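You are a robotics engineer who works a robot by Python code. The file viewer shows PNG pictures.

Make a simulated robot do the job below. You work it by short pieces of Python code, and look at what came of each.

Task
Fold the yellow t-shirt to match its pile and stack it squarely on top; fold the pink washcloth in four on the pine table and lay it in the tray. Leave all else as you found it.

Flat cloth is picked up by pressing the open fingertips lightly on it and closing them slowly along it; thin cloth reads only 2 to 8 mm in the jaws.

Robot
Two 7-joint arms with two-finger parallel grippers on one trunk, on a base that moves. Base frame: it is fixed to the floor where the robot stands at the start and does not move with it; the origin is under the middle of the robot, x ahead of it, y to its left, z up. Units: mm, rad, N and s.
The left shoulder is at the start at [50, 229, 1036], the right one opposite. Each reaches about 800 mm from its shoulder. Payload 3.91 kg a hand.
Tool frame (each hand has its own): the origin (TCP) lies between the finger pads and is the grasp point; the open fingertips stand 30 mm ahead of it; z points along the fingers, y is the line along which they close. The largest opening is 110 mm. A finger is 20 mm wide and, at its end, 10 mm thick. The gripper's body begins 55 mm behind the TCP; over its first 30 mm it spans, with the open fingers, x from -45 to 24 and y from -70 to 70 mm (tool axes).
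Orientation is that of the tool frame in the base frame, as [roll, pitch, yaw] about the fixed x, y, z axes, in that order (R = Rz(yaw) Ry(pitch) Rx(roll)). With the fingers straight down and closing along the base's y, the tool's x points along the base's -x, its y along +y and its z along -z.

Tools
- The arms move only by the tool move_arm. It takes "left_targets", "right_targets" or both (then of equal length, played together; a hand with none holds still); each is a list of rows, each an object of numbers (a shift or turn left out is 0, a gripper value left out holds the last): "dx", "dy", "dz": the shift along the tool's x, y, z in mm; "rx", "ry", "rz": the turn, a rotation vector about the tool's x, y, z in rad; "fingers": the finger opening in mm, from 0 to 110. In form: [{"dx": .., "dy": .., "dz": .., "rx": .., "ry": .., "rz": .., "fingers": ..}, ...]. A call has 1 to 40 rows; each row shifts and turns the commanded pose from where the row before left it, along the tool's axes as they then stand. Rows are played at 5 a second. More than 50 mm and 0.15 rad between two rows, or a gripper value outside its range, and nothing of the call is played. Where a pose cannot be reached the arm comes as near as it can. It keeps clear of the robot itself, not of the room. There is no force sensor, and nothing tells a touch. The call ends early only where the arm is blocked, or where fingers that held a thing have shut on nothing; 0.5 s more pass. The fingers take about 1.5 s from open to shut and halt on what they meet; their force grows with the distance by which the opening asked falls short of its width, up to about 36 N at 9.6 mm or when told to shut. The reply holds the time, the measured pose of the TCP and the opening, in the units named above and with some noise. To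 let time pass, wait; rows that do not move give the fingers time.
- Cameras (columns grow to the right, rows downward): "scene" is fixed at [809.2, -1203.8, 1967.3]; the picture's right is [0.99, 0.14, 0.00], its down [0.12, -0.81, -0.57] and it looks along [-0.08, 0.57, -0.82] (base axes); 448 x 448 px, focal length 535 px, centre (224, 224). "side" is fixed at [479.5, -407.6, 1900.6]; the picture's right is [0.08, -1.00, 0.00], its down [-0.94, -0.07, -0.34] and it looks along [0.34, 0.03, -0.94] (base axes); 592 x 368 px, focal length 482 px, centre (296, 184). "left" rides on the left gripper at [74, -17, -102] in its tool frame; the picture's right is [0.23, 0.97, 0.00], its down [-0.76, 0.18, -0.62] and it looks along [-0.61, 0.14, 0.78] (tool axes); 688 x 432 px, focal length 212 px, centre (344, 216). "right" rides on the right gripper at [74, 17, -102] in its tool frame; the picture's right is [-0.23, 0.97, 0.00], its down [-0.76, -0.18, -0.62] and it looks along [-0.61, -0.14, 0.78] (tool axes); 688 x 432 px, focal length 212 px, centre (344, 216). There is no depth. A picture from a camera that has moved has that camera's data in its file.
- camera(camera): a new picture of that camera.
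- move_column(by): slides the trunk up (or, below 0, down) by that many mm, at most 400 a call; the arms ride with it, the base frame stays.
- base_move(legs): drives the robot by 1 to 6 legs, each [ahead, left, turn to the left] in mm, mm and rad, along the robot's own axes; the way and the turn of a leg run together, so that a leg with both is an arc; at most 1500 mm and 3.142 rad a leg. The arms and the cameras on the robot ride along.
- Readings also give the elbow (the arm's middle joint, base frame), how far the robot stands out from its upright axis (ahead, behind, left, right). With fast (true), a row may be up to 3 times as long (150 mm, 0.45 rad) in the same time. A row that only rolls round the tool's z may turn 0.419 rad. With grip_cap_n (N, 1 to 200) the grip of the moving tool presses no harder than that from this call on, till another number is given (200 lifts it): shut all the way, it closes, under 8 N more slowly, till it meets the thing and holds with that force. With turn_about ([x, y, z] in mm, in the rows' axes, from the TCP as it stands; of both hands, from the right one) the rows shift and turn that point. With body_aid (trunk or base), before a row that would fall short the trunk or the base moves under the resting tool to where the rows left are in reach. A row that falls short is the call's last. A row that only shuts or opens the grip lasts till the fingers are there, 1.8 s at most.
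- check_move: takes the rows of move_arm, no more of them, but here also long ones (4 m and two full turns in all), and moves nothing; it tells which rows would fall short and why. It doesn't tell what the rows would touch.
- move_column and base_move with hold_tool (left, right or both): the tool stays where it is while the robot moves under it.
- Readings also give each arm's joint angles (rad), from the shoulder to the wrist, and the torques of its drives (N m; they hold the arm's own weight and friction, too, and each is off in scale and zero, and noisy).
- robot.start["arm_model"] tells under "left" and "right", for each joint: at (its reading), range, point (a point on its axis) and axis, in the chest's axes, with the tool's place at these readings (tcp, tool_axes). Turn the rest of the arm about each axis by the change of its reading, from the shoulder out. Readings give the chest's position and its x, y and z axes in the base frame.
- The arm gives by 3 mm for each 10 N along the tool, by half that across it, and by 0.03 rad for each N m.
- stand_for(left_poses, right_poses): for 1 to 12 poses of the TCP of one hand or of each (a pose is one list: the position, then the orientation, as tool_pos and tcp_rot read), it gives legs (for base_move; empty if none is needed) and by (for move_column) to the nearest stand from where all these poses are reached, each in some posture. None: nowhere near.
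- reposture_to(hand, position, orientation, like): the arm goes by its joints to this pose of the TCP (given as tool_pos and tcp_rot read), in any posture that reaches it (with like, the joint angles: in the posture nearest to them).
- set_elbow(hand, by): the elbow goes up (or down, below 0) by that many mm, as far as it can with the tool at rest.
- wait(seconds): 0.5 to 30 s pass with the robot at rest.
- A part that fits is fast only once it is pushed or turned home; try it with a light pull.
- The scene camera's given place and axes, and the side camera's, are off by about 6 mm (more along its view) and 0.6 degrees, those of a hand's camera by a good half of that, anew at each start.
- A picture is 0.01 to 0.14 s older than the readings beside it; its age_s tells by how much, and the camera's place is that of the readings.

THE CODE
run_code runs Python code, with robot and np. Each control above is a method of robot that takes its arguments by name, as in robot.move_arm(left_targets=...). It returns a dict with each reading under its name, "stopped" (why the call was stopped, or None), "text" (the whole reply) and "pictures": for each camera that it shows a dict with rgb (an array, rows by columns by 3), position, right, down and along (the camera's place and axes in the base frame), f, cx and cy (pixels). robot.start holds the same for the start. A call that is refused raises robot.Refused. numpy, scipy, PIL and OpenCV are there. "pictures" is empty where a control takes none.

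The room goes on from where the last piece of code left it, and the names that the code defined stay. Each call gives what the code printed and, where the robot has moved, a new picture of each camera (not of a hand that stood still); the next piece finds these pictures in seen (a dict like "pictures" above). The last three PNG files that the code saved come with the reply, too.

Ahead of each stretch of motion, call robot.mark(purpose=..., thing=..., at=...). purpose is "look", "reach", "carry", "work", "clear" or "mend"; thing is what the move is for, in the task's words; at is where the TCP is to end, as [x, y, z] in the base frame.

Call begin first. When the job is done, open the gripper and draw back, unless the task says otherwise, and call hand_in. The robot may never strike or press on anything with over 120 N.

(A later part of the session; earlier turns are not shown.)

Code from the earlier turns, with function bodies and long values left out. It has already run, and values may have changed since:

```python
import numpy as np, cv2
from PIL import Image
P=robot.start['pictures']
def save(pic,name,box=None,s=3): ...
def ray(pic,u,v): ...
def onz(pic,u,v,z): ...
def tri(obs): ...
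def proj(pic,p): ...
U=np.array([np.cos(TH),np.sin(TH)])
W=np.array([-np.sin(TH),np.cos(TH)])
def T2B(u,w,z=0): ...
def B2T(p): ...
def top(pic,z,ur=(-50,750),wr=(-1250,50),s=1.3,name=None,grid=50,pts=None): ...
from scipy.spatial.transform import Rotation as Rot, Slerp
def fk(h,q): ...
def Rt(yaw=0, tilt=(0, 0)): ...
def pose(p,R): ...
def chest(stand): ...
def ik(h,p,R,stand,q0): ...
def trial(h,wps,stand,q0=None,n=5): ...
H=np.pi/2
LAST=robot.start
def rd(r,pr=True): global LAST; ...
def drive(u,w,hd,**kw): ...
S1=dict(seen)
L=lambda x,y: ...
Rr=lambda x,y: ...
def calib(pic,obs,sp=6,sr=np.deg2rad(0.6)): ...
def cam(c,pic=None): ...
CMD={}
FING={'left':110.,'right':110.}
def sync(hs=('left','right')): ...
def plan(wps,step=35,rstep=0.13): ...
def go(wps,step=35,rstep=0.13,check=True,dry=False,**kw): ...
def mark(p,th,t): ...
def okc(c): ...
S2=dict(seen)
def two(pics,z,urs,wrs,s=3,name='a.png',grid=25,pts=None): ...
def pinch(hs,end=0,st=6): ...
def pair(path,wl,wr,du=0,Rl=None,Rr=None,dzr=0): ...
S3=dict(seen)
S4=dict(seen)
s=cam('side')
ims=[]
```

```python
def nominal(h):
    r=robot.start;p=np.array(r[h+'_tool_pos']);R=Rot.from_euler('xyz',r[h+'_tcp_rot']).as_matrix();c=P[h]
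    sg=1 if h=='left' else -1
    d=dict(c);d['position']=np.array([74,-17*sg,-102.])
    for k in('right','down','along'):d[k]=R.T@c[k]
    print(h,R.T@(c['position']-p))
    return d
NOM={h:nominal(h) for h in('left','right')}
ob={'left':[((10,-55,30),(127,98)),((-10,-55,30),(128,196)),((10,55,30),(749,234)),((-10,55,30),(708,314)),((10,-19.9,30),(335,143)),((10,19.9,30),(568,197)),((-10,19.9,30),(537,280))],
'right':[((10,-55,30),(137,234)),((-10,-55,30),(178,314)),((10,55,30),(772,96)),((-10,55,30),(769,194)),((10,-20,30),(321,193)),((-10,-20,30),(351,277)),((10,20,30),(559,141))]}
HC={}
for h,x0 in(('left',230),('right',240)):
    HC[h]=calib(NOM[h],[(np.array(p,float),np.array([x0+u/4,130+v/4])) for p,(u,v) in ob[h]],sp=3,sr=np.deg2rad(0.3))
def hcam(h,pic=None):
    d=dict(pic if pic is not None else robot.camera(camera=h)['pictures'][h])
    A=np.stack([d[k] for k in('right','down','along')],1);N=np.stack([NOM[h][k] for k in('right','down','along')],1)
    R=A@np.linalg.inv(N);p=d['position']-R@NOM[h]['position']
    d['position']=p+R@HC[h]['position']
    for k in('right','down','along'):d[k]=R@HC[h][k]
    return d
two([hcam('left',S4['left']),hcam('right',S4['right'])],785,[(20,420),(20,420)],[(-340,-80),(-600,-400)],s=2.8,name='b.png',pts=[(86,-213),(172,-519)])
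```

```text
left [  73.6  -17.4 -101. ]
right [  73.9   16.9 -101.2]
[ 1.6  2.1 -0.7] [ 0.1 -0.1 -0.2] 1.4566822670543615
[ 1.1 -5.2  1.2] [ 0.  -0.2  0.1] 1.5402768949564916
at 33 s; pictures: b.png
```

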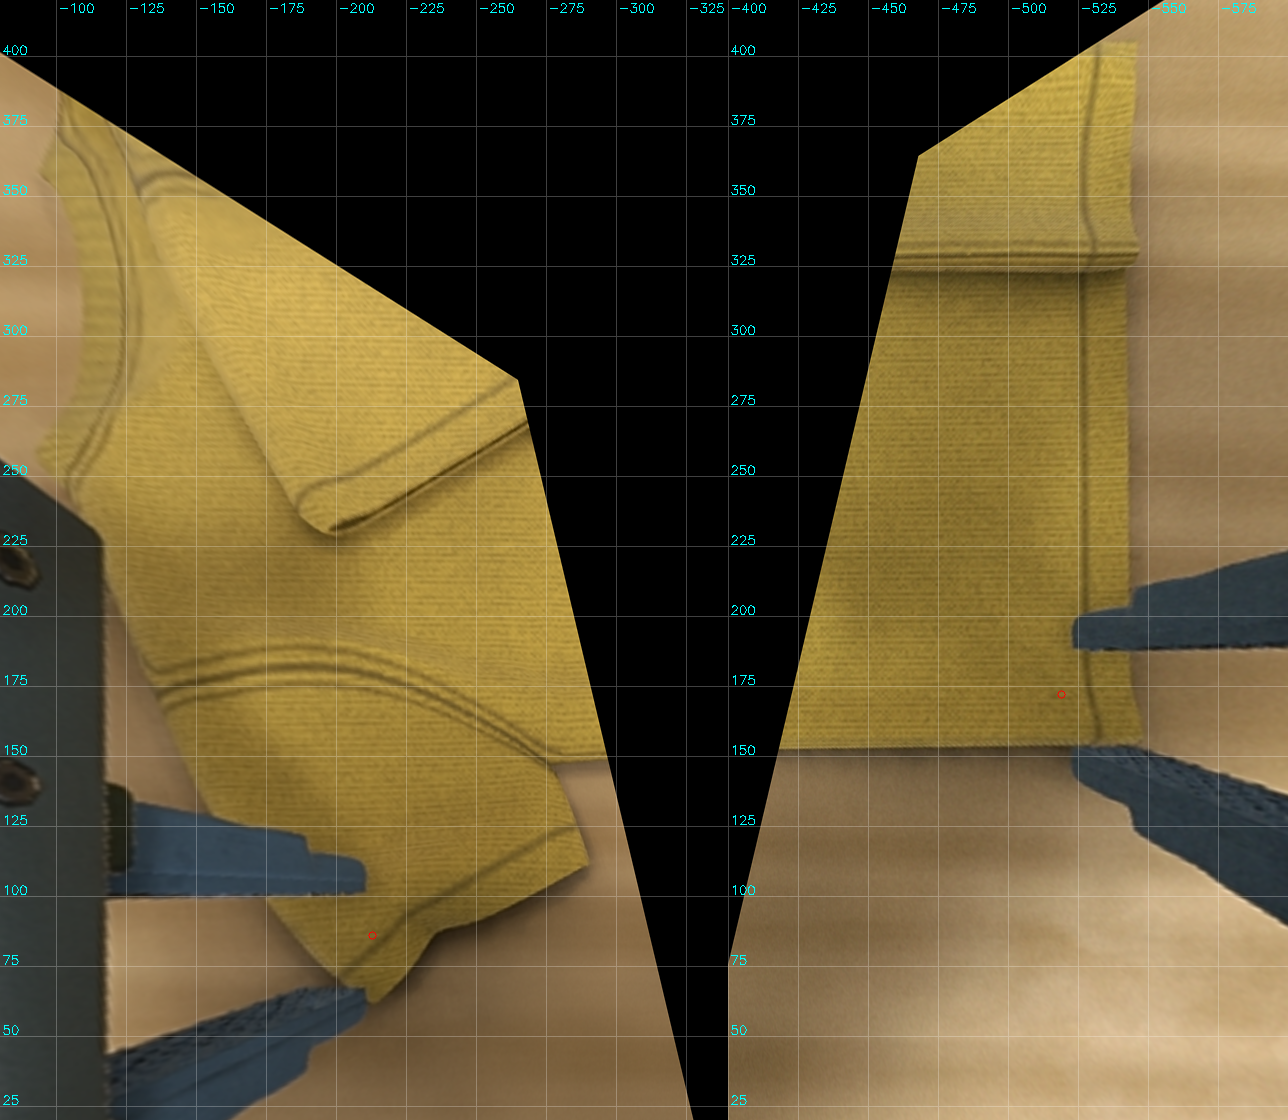

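```python
def tp(h): return B2T(CMD[h][0])
def pinch2(shift,n=5,end=0):
    """close slowly while each hand shifts by shift[h] (table u,w)"""
    args={}
    for h,sh in shift.items():
        p0,R=CMD[h];dv=np.r_[U*sh[0]+W*sh[1],0];d=R.T@dv/n
        fs=np.linspace(FING[h],end,n+1)[1:]
        args[h+'_targets']=[dict(dx=float(d[0]),dy=float(d[1]),dz=float(d[2]),fingers=float(f)) for f in fs]+[dict(dx=0.)]*2
        CMD[h]=(p0+dv,R);FING[h]=float(end)
    return rd(robot.move_arm(**args))
r=go({'left':[((87,-211,824),None,None),((87,-211,812),None,None)],'right':[((174,-525,823),None,None),((174,-525,811),None,None)]},step=[12,6])
r=pinch2({'left':(12,0),'right':(12,0)})
```

```text
rows 4
left T [  87.8 -210.8  814.5] w 27.5 q [ 1.45  0.48 -1.91  2.14 -1.89  1.3   0.15] tau [ 9.8 -0.5  4.   1.4 -0.2 -0.2  0.1]
right T [ 174.6 -524.9  813. ] w 28.2 q [ 1.53  0.99 -1.96  1.99 -1.78  1.2  -0.52] tau [ 9.2  1.8  4.   0.5 -0.1  0.1 -0.1]
base [-221.8 -281.2 1130.3] hd 0.001 clock 34.1
left meas-cmd [0.8 0.2 2.5] rot 0.007
right meas-cmd [0.6 0.1 2. ] rot 0.005
left T [  99.1 -211.4  814.8] w 1.9 q [ 1.46  0.48 -1.9   2.1  -1.86  1.29  0.11] tau [11.3  1.1  4.2  1.2 -0.5  0.1 -0.1]
right T [ 186.1 -525.2  812.8] w 2.7 q [ 1.53  0.96 -1.95  1.94 -1.76  1.2  -0.55] tau [ 8.9  2.3  4.5 -0.7 -0.3  0.1 -0.1]
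base [-221.8 -281.2 1130.1] hd 0.001 clock 35.7
at 36 s; pictures: scene, right, left, side
```

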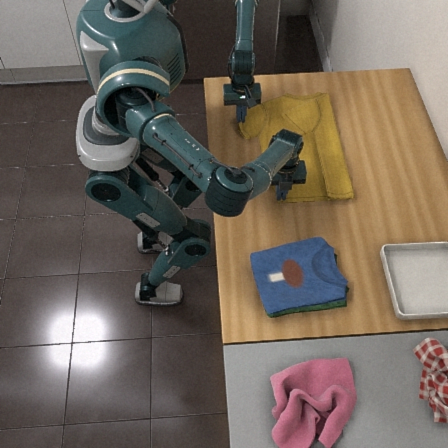

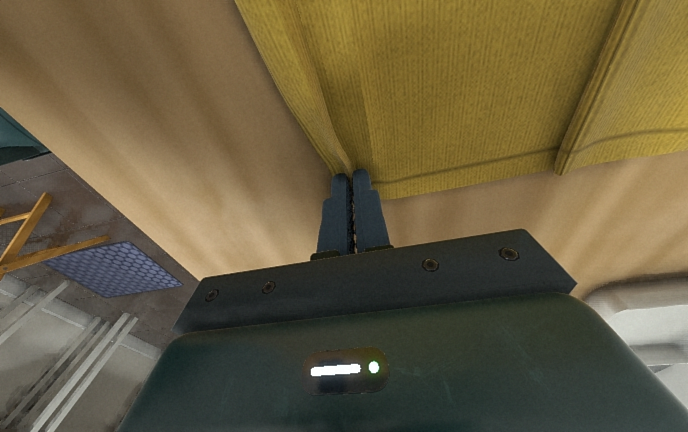

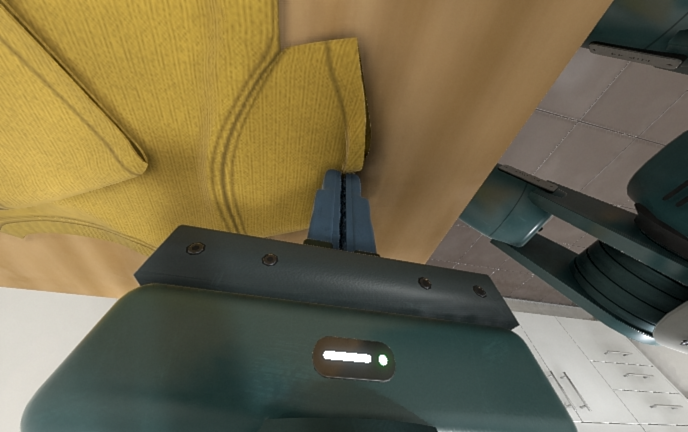

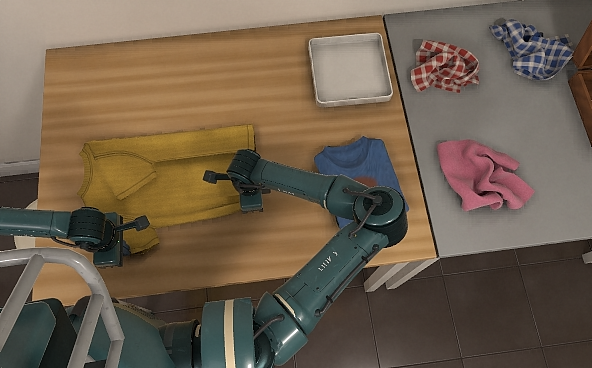

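```python
S5=dict(seen)
s=cam('side');_=top(s,787,ur=(100,450),wr=(-600,-50),s=2.6,name='a.png',grid=25)
two([hcam('left',S5['left']),hcam('right',S5['right'])],785,[(20,420),(20,420)],[(-340,-80),(-600,-400)],s=2.8,name='b.png')
def tips(S,name='c.png',box=(260,90,440,250),k=5):
    Image.fromarray(np.hstack([np.array(Image.fromarray(S[h]['rgb']).crop(box).resize(((box[2]-box[0])*k,(box[3]-box[1])*k),Image.LANCZOS)) for h in('left','right')])).save(name)
tips(S5)
```

```text
at 36 s; pictures: a.png, b.png, c.png
```

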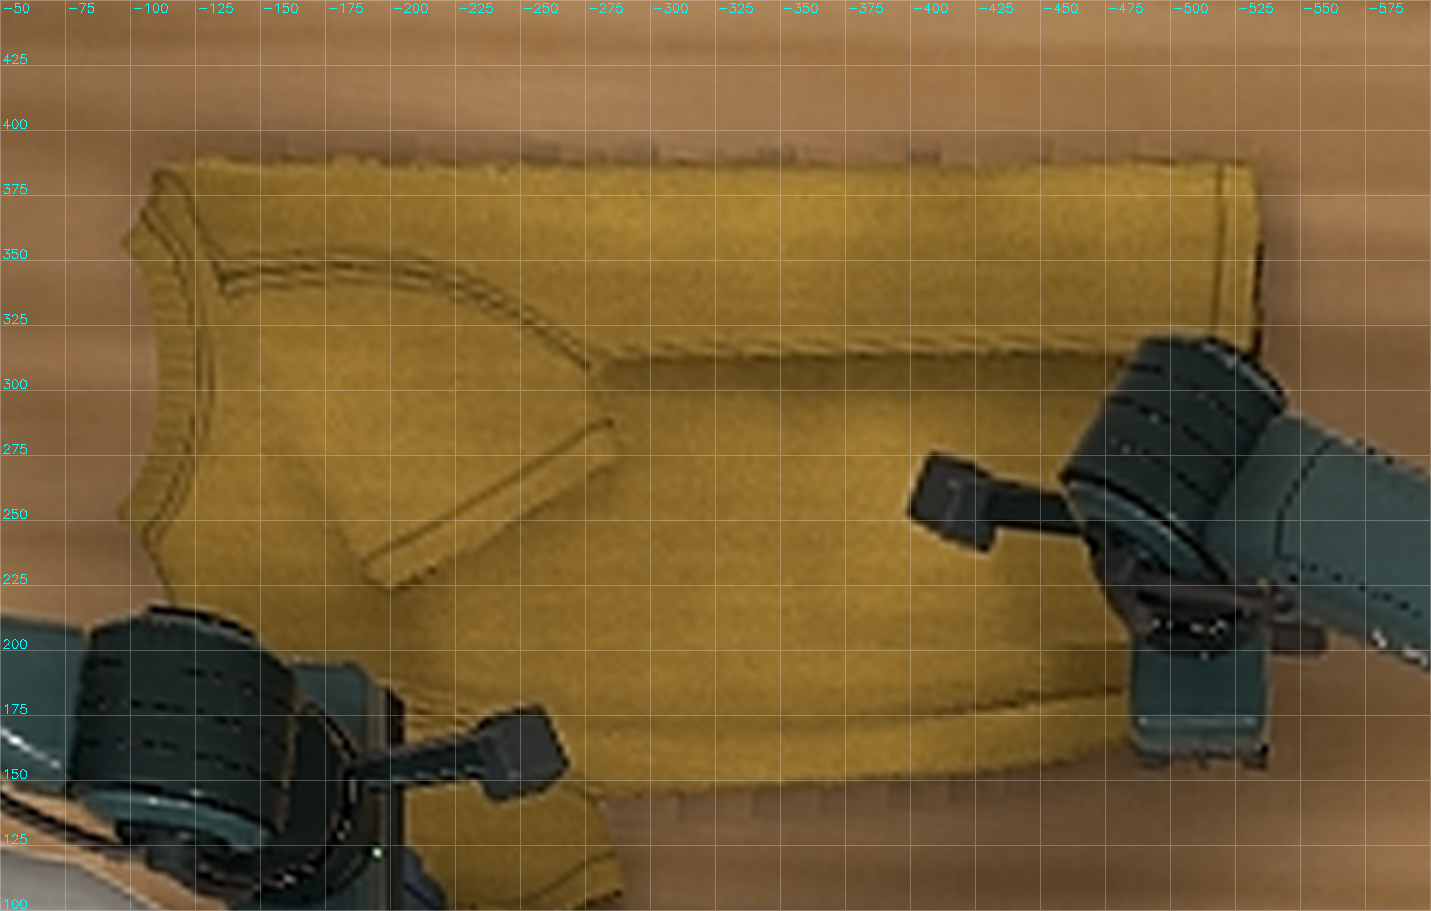

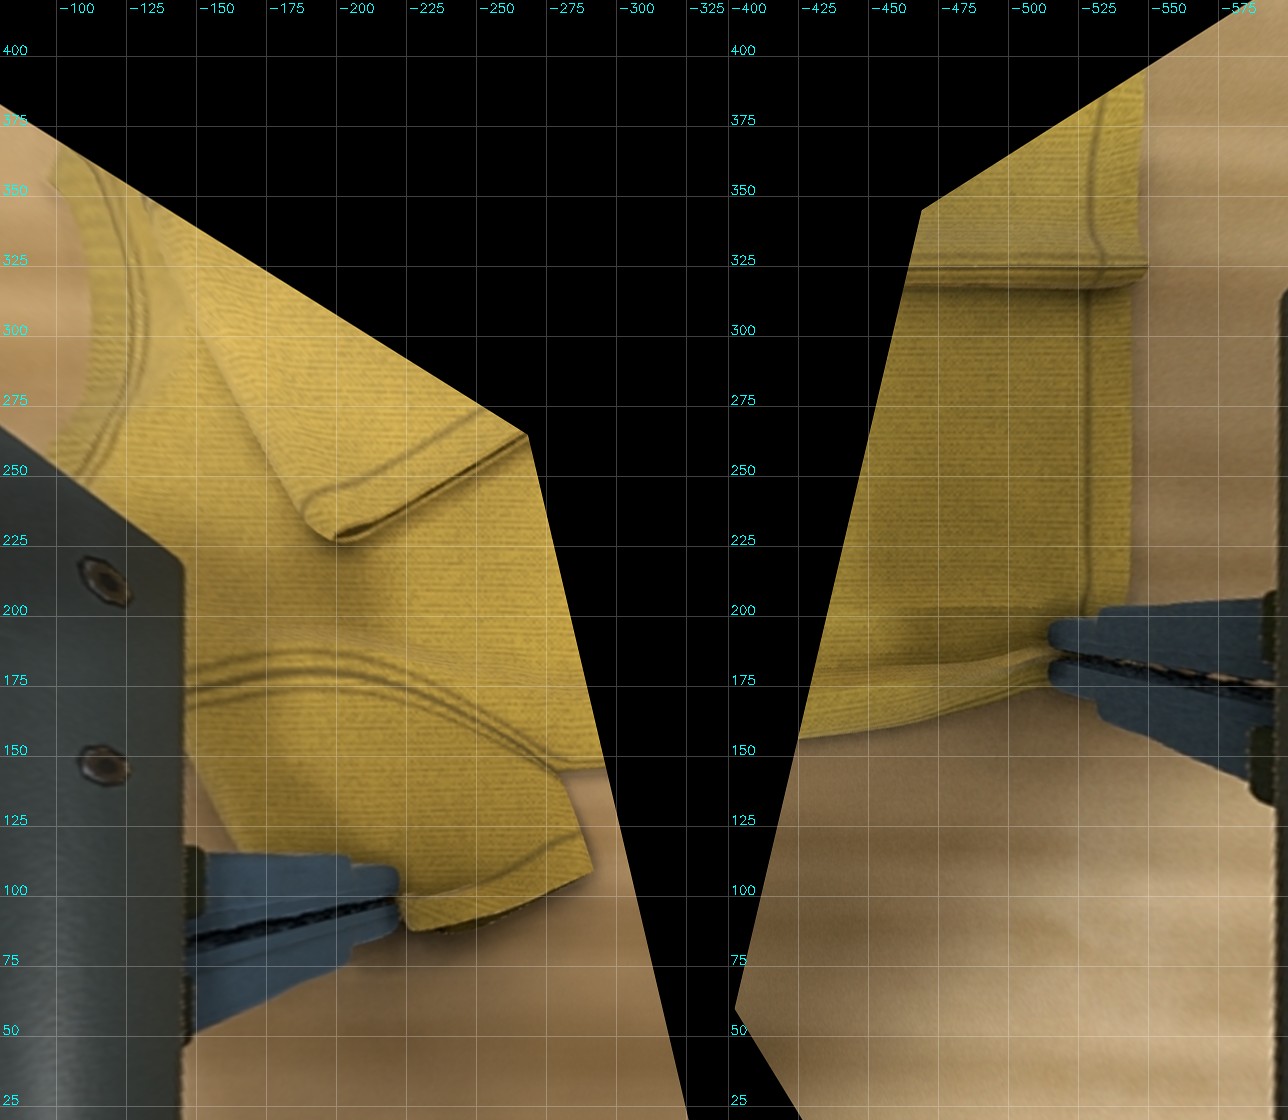

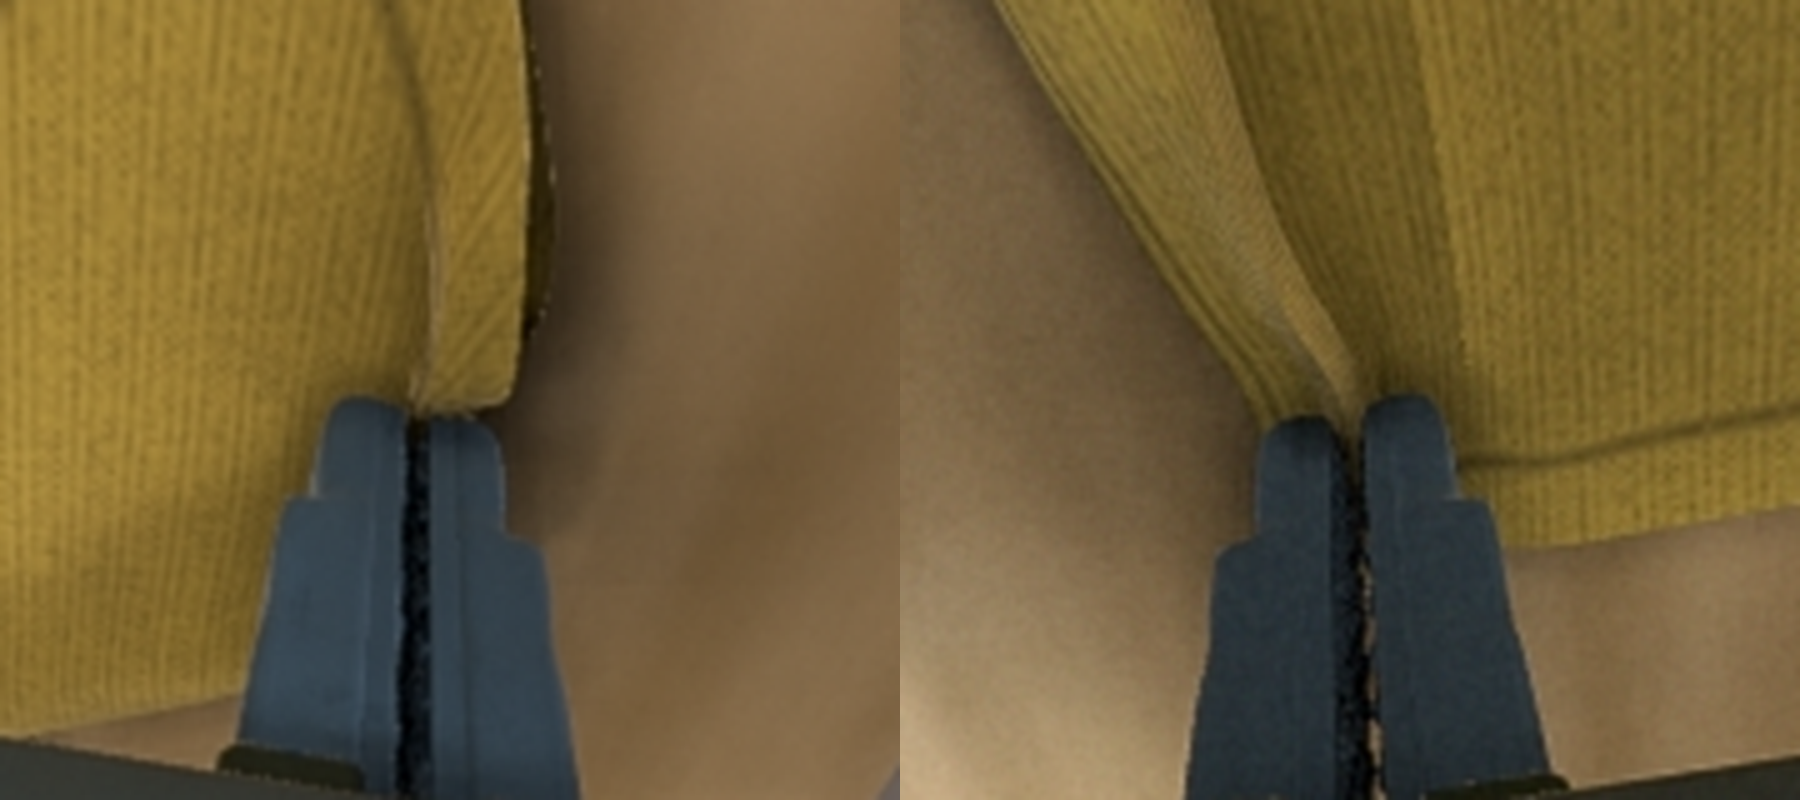

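```python
def ft(u,w,z,R,f=None):
    """waypoint given by the fingertips' place"""
    p=T2B(u,w,z)-30*R[:,2];return (tuple(B2T(p)),R,f)
d2=np.deg2rad
Lp=[(104,803,0),(145,852,0),(212,882,-5),(282,855,-12),(322,806,-18)]
Rp=[(188,795,0),(196,811,-6),(215,824,-16),(236,820,-28),(242,805,-36)]
wps={'left':[ft(u,-211.5,z,Rt(H,(d2(t),0))) for u,z,t in Lp],'right':[ft(u,-525,z,Rt(-H,(d2(t),0))) for u,z,t in Rp]}
mark('work','yellow t-shirt',wps['left'][-1][0])
r=go(wps,step=[12,22,24,24,18],rstep=0.08)
S6=dict(seen)
```

```text
rows 15
left T [ 331.4 -211.4  834.8] w 1.9 q [ 1.42  0.03 -1.72  0.63 -1.36  1.61 -0.98] tau [18.2  0.2  3.5  0.7  0.1  0.1  0. ]
right T [ 260.1 -525.2  829.5] w 2.7 q [ 1.44  0.48 -1.88  0.95 -1.18  1.77 -1.13] tau [14.7  2.1  3.7 -1.7  0.   0.7 -0.1]
base [-221.8 -281.2 1130.7] hd 0.001 clock 39.2
left meas-cmd [0.1 0.1 0.3] rot 0.008
right meas-cmd [ 0.5 -0.2  0.2] rot 0.003
at 39 s; pictures: scene, right, left, side
```

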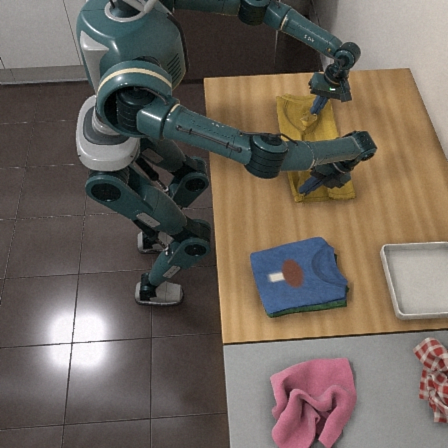

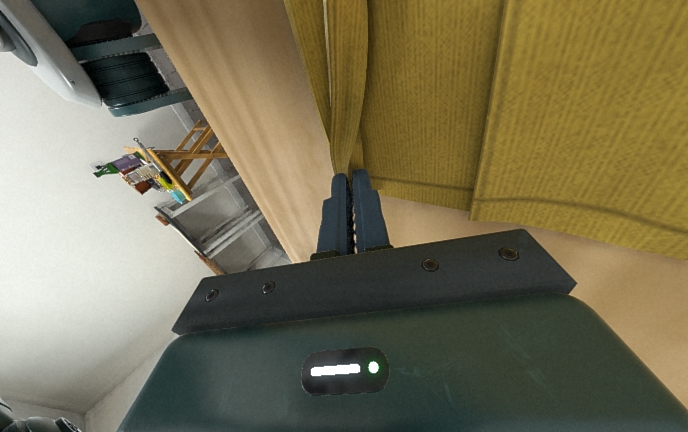

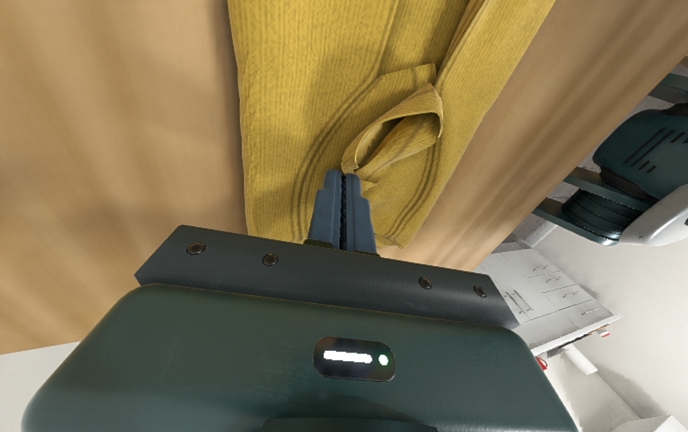

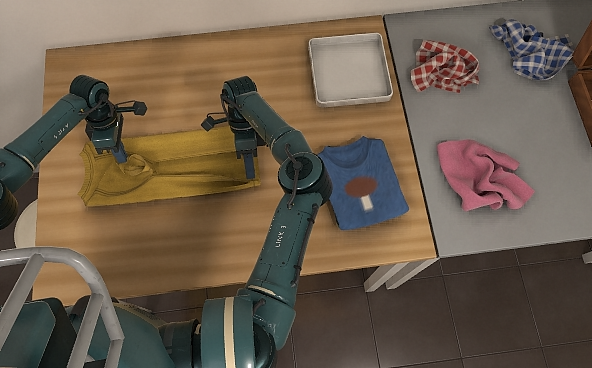

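```python
s=cam('side');_=top(s,789,ur=(150,450),wr=(-600,-50),s=2.8,name='a.png',grid=25)
save(S6['left'],'b.png',(200,0,560,260),4)
save(S6['right'],'c.png',(240,0,600,260),4)
```

```text
at 40 s; pictures: a.png, b.png, c.png
```

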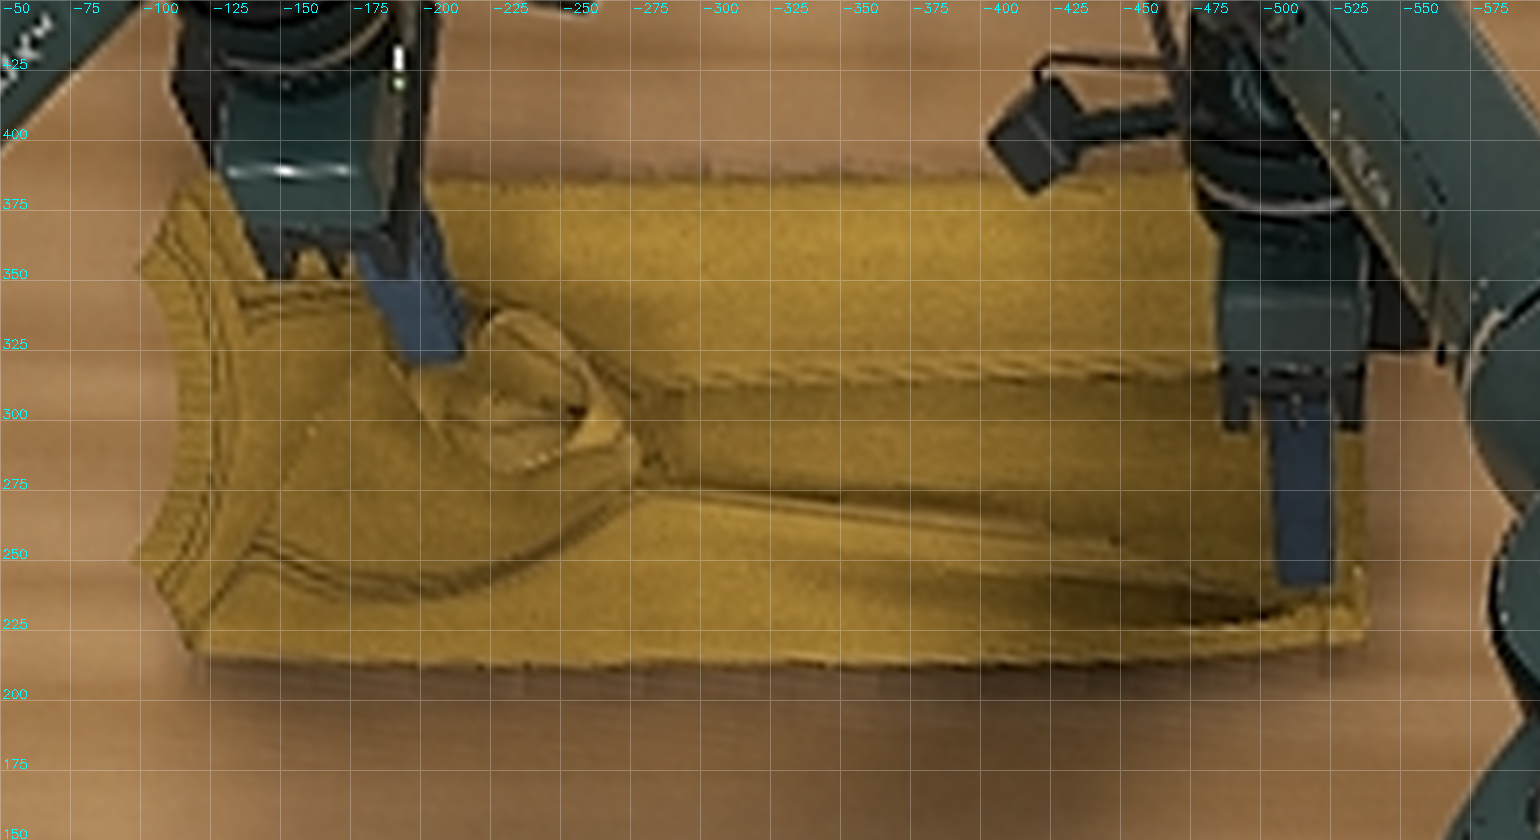

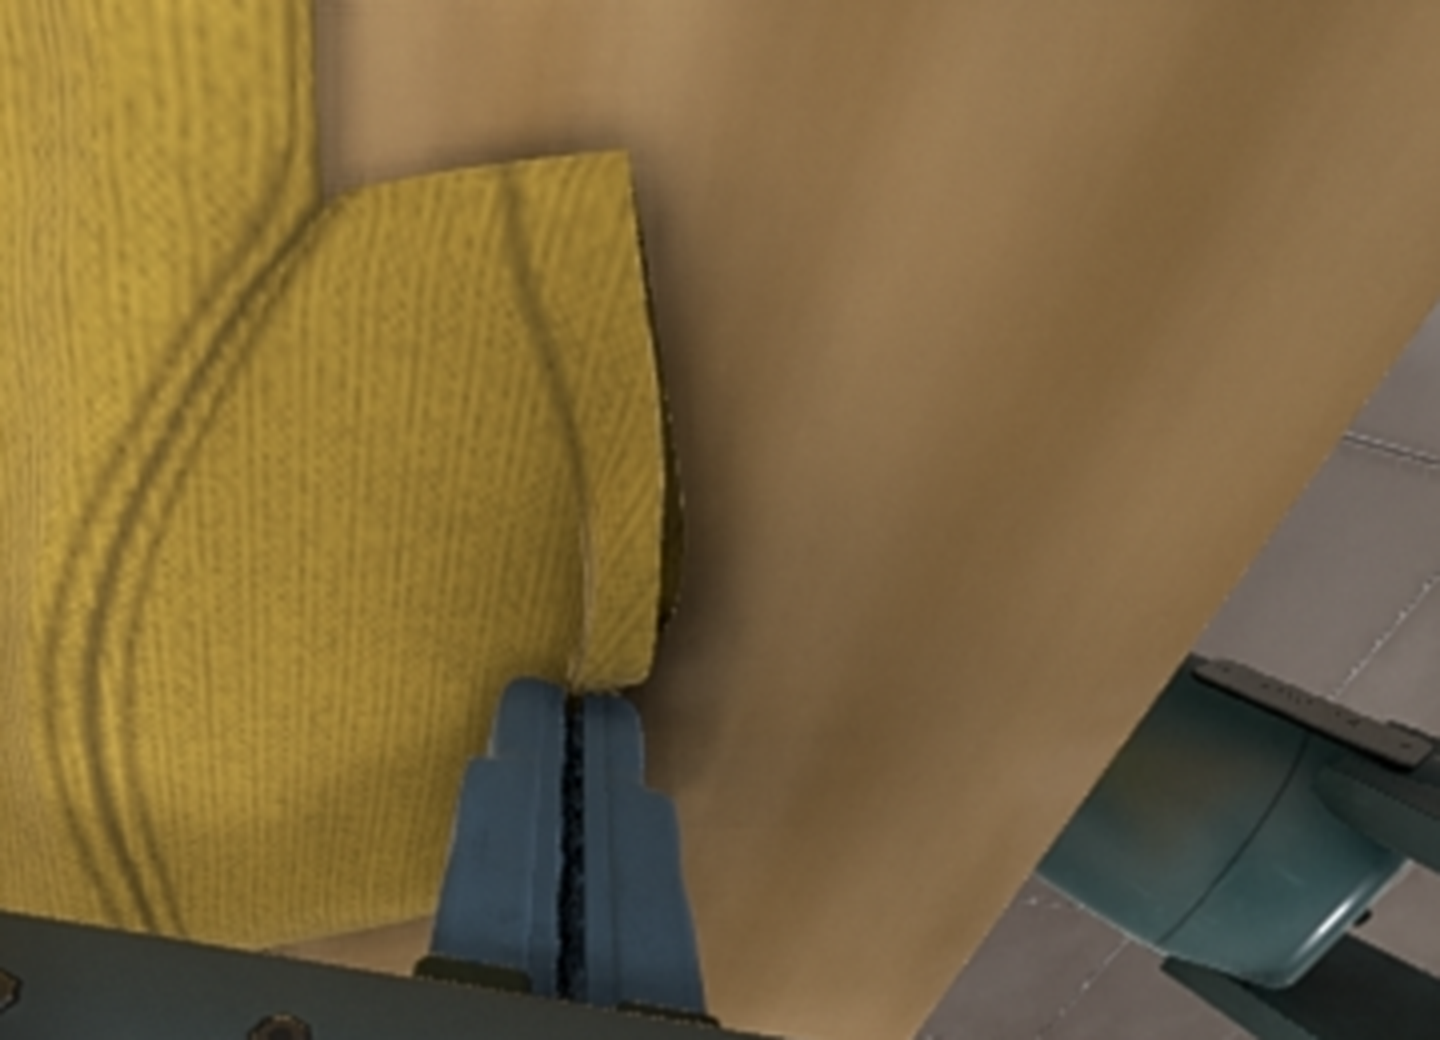

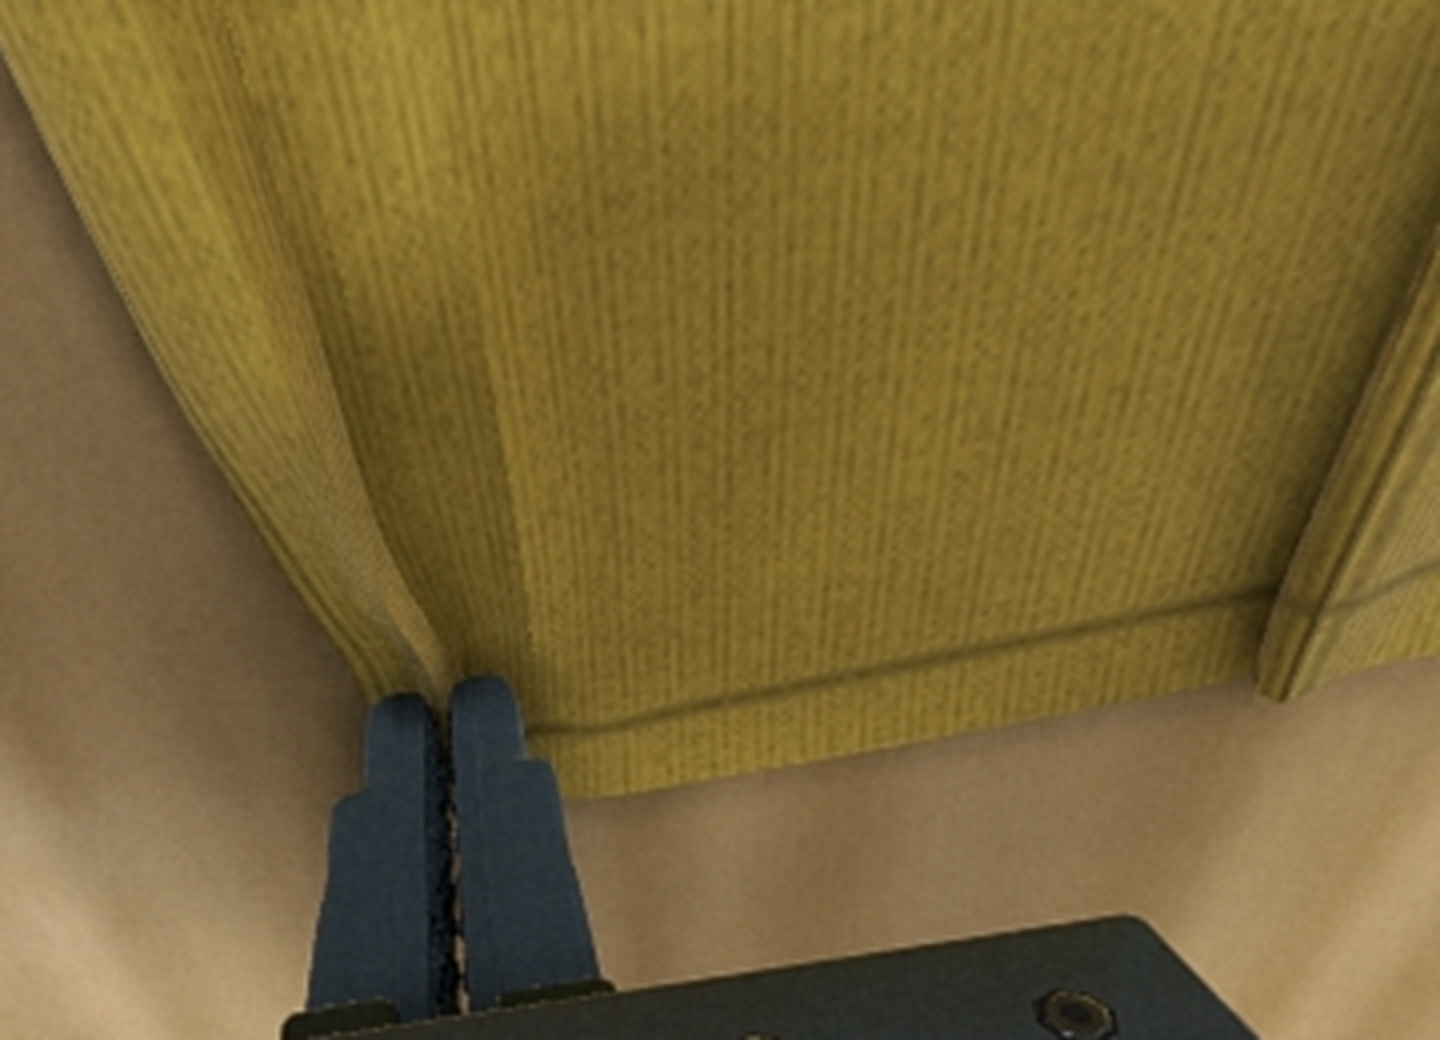

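```python
S6=dict(seen)
save(S6['left'],'b.png',(240,20,520,260),5)
save(S6['right'],'c.png',(240,0,600,260),4)
save(cam('scene'),'a.png',(265,85,365,215),8)
```

```text
at 40 s; pictures: b.png, c.png, a.png
```

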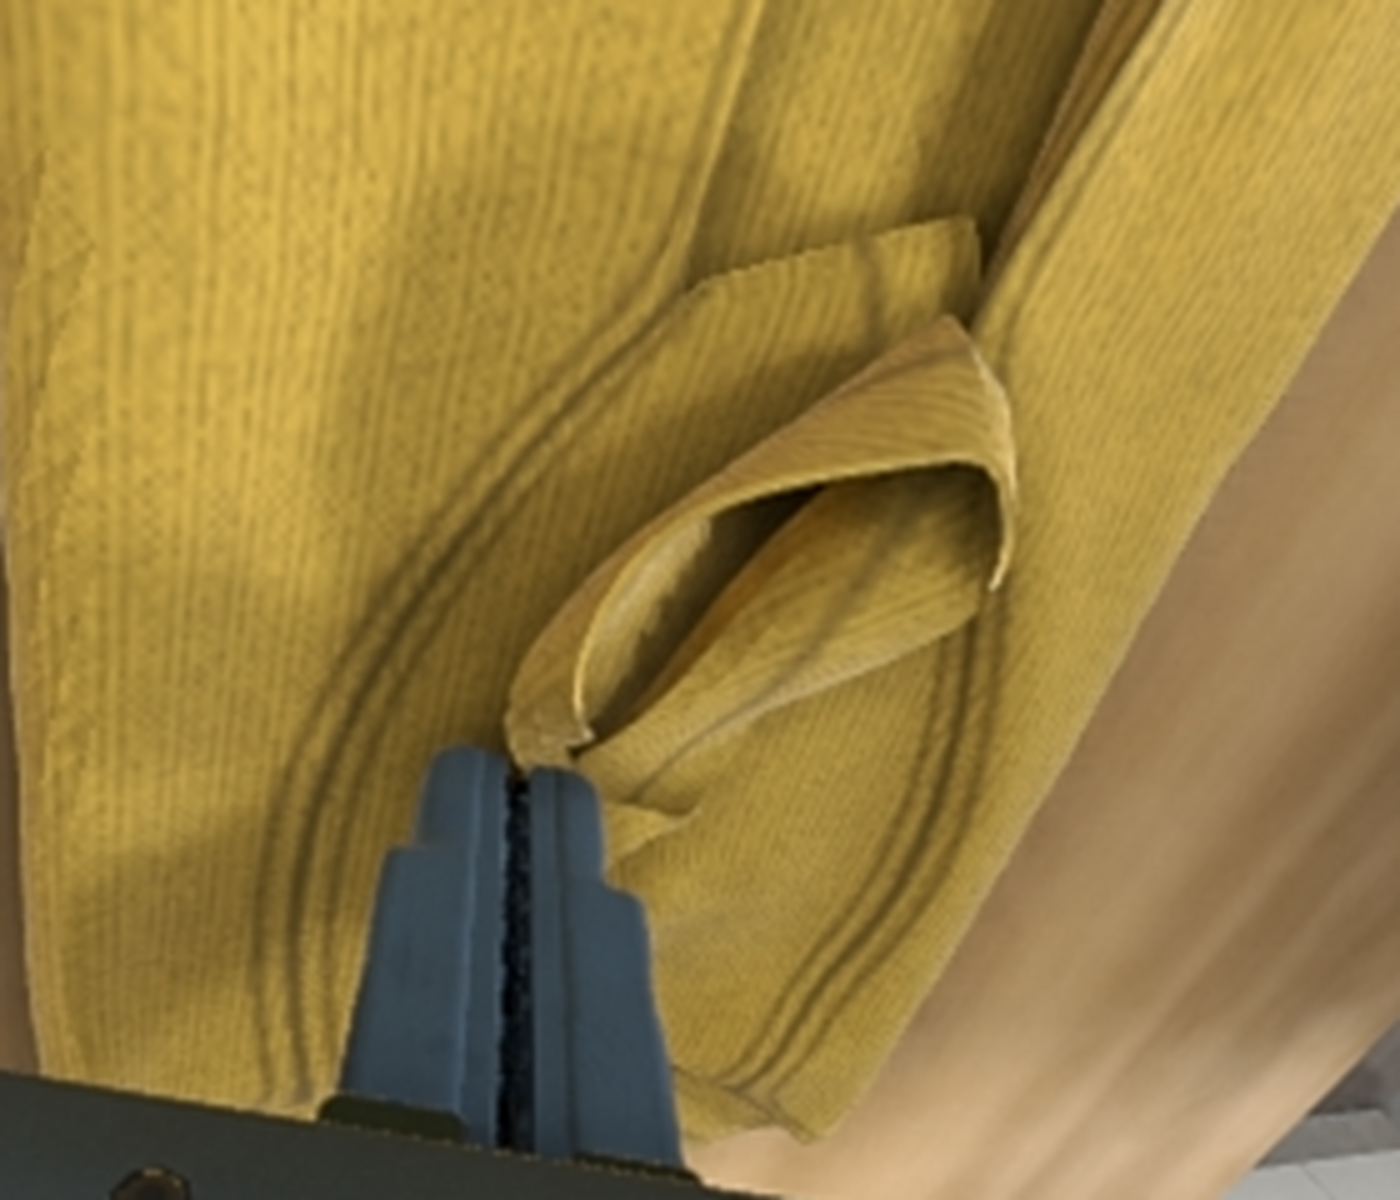

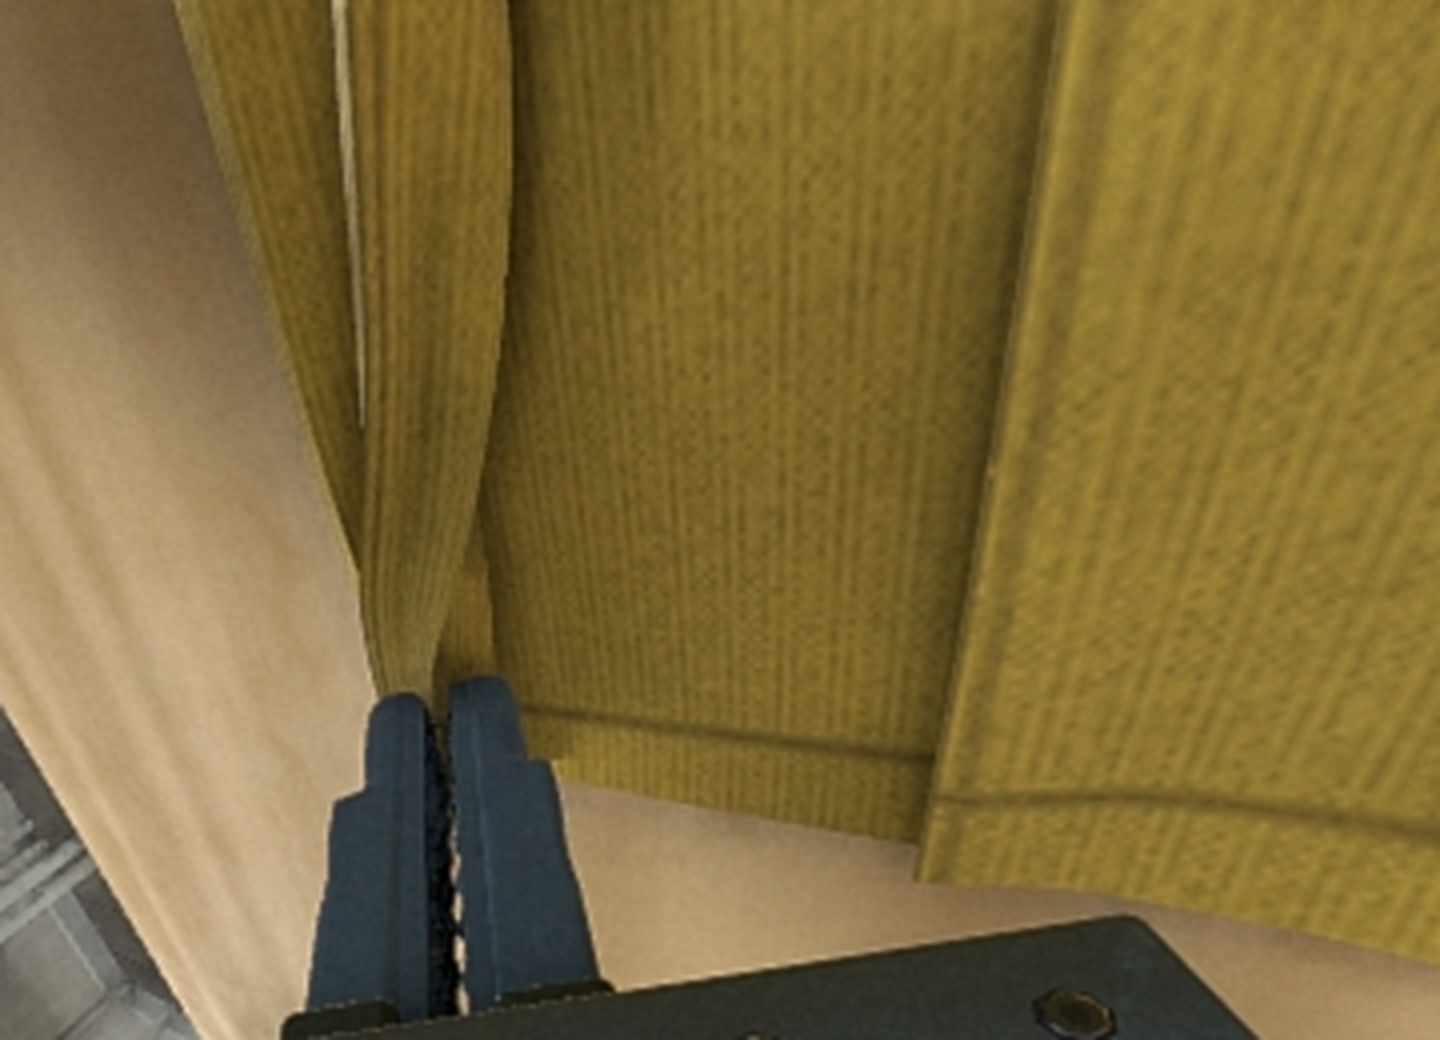

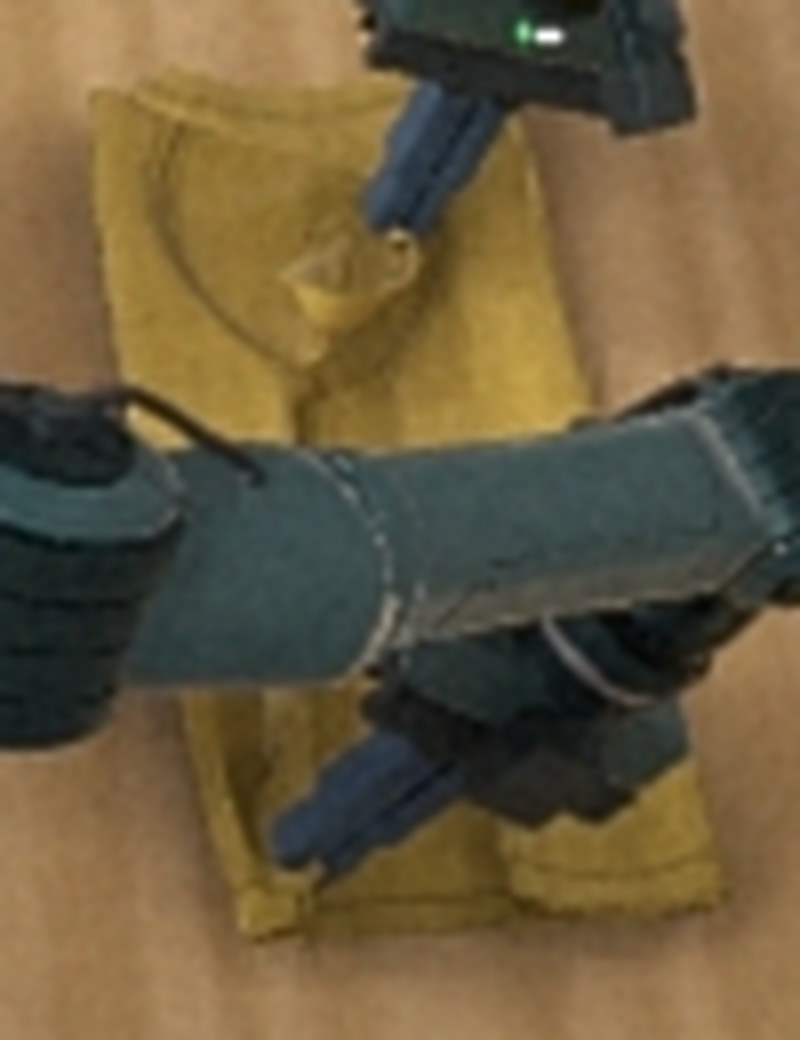

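```python
Lp=[(323,806,-17,18),(326,806,-14,18),(366,805,0,18),(378,850,0,18)]
Rp=[(243,806,-34,18),(246,805,-30,18),(284,803,-8,18),(296,850,0,18)]
wps={'left':[ft(u,-213,z,Rt(H,(d2(t),0)),f) for u,z,t,f in Lp],'right':[ft(u,-525,z,Rt(-H,(d2(t),0)),f) for u,z,t,f in Rp]}
mark('clear','yellow t-shirt',wps['left'][-1][0])
r=go(wps,step=[1.2,2.5,10,22],rstep=0.1)
```

```text
rows 9
left T [ 378.9 -212.8  880.7] w 17.9 q [ 1.52  0.11 -1.74  0.82 -1.49  1.41 -0.86] tau [17.5 -0.5  4.6  0.1 -0.  -0.   0. ]
right T [ 297.4 -525.   880.9] w 17.7 q [ 1.64  0.76 -1.87  1.52 -1.51  1.33 -0.82] tau [12.6  1.   5.2 -1.9 -0.   0.3 -0.2]
base [-221.8 -281.2 1132.8] hd 0.001 clock 42.6
left meas-cmd [0.9 0.2 0.7] rot 0.004
right meas-cmd [ 1.4 -0.   0.9] rot 0.006
at 43 s; pictures: scene, right, left, side
```

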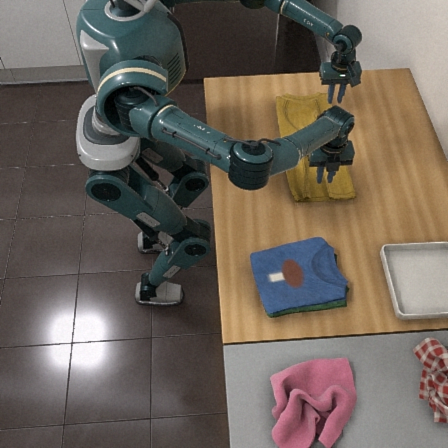

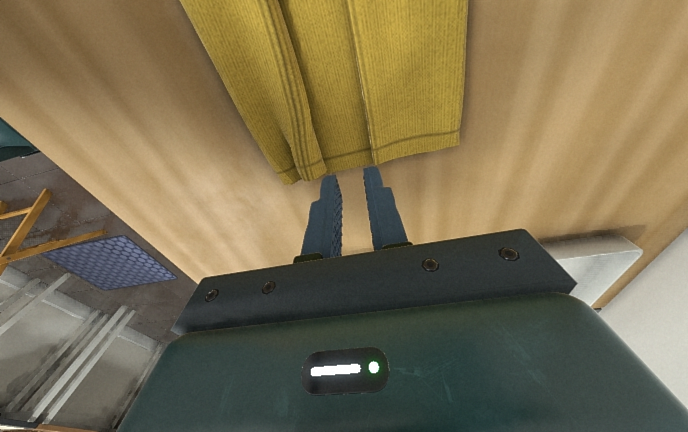

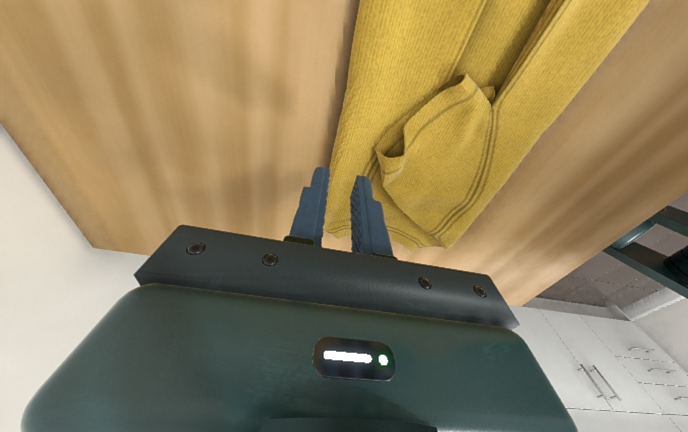

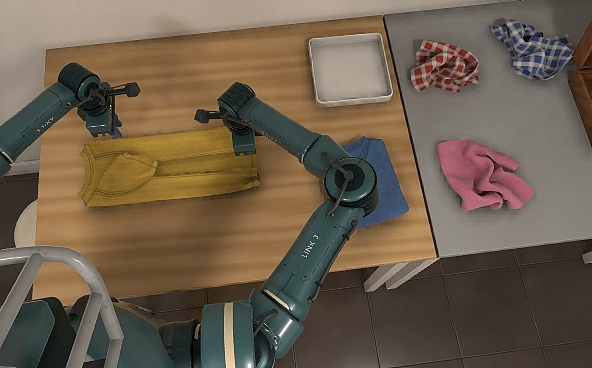

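```python
S7=dict(seen)
s=cam('side');_=top(s,789,ur=(150,450),wr=(-600,-50),s=2.8,name='a.png',grid=25)
Image.fromarray(np.hstack([np.array(Image.fromarray(S7['left']['rgb']).crop((320,30,540,260)).resize((880,920),Image.LANCZOS)),np.array(Image.fromarray(S7['right']['rgb']).crop((220,0,470,230)).resize((1000,920),Image.LANCZOS))])).save('b.png')
save(cam('scene'),'c.png',(265,85,365,215),8)
```

```text
at 43 s; pictures: a.png, b.png, c.png
```

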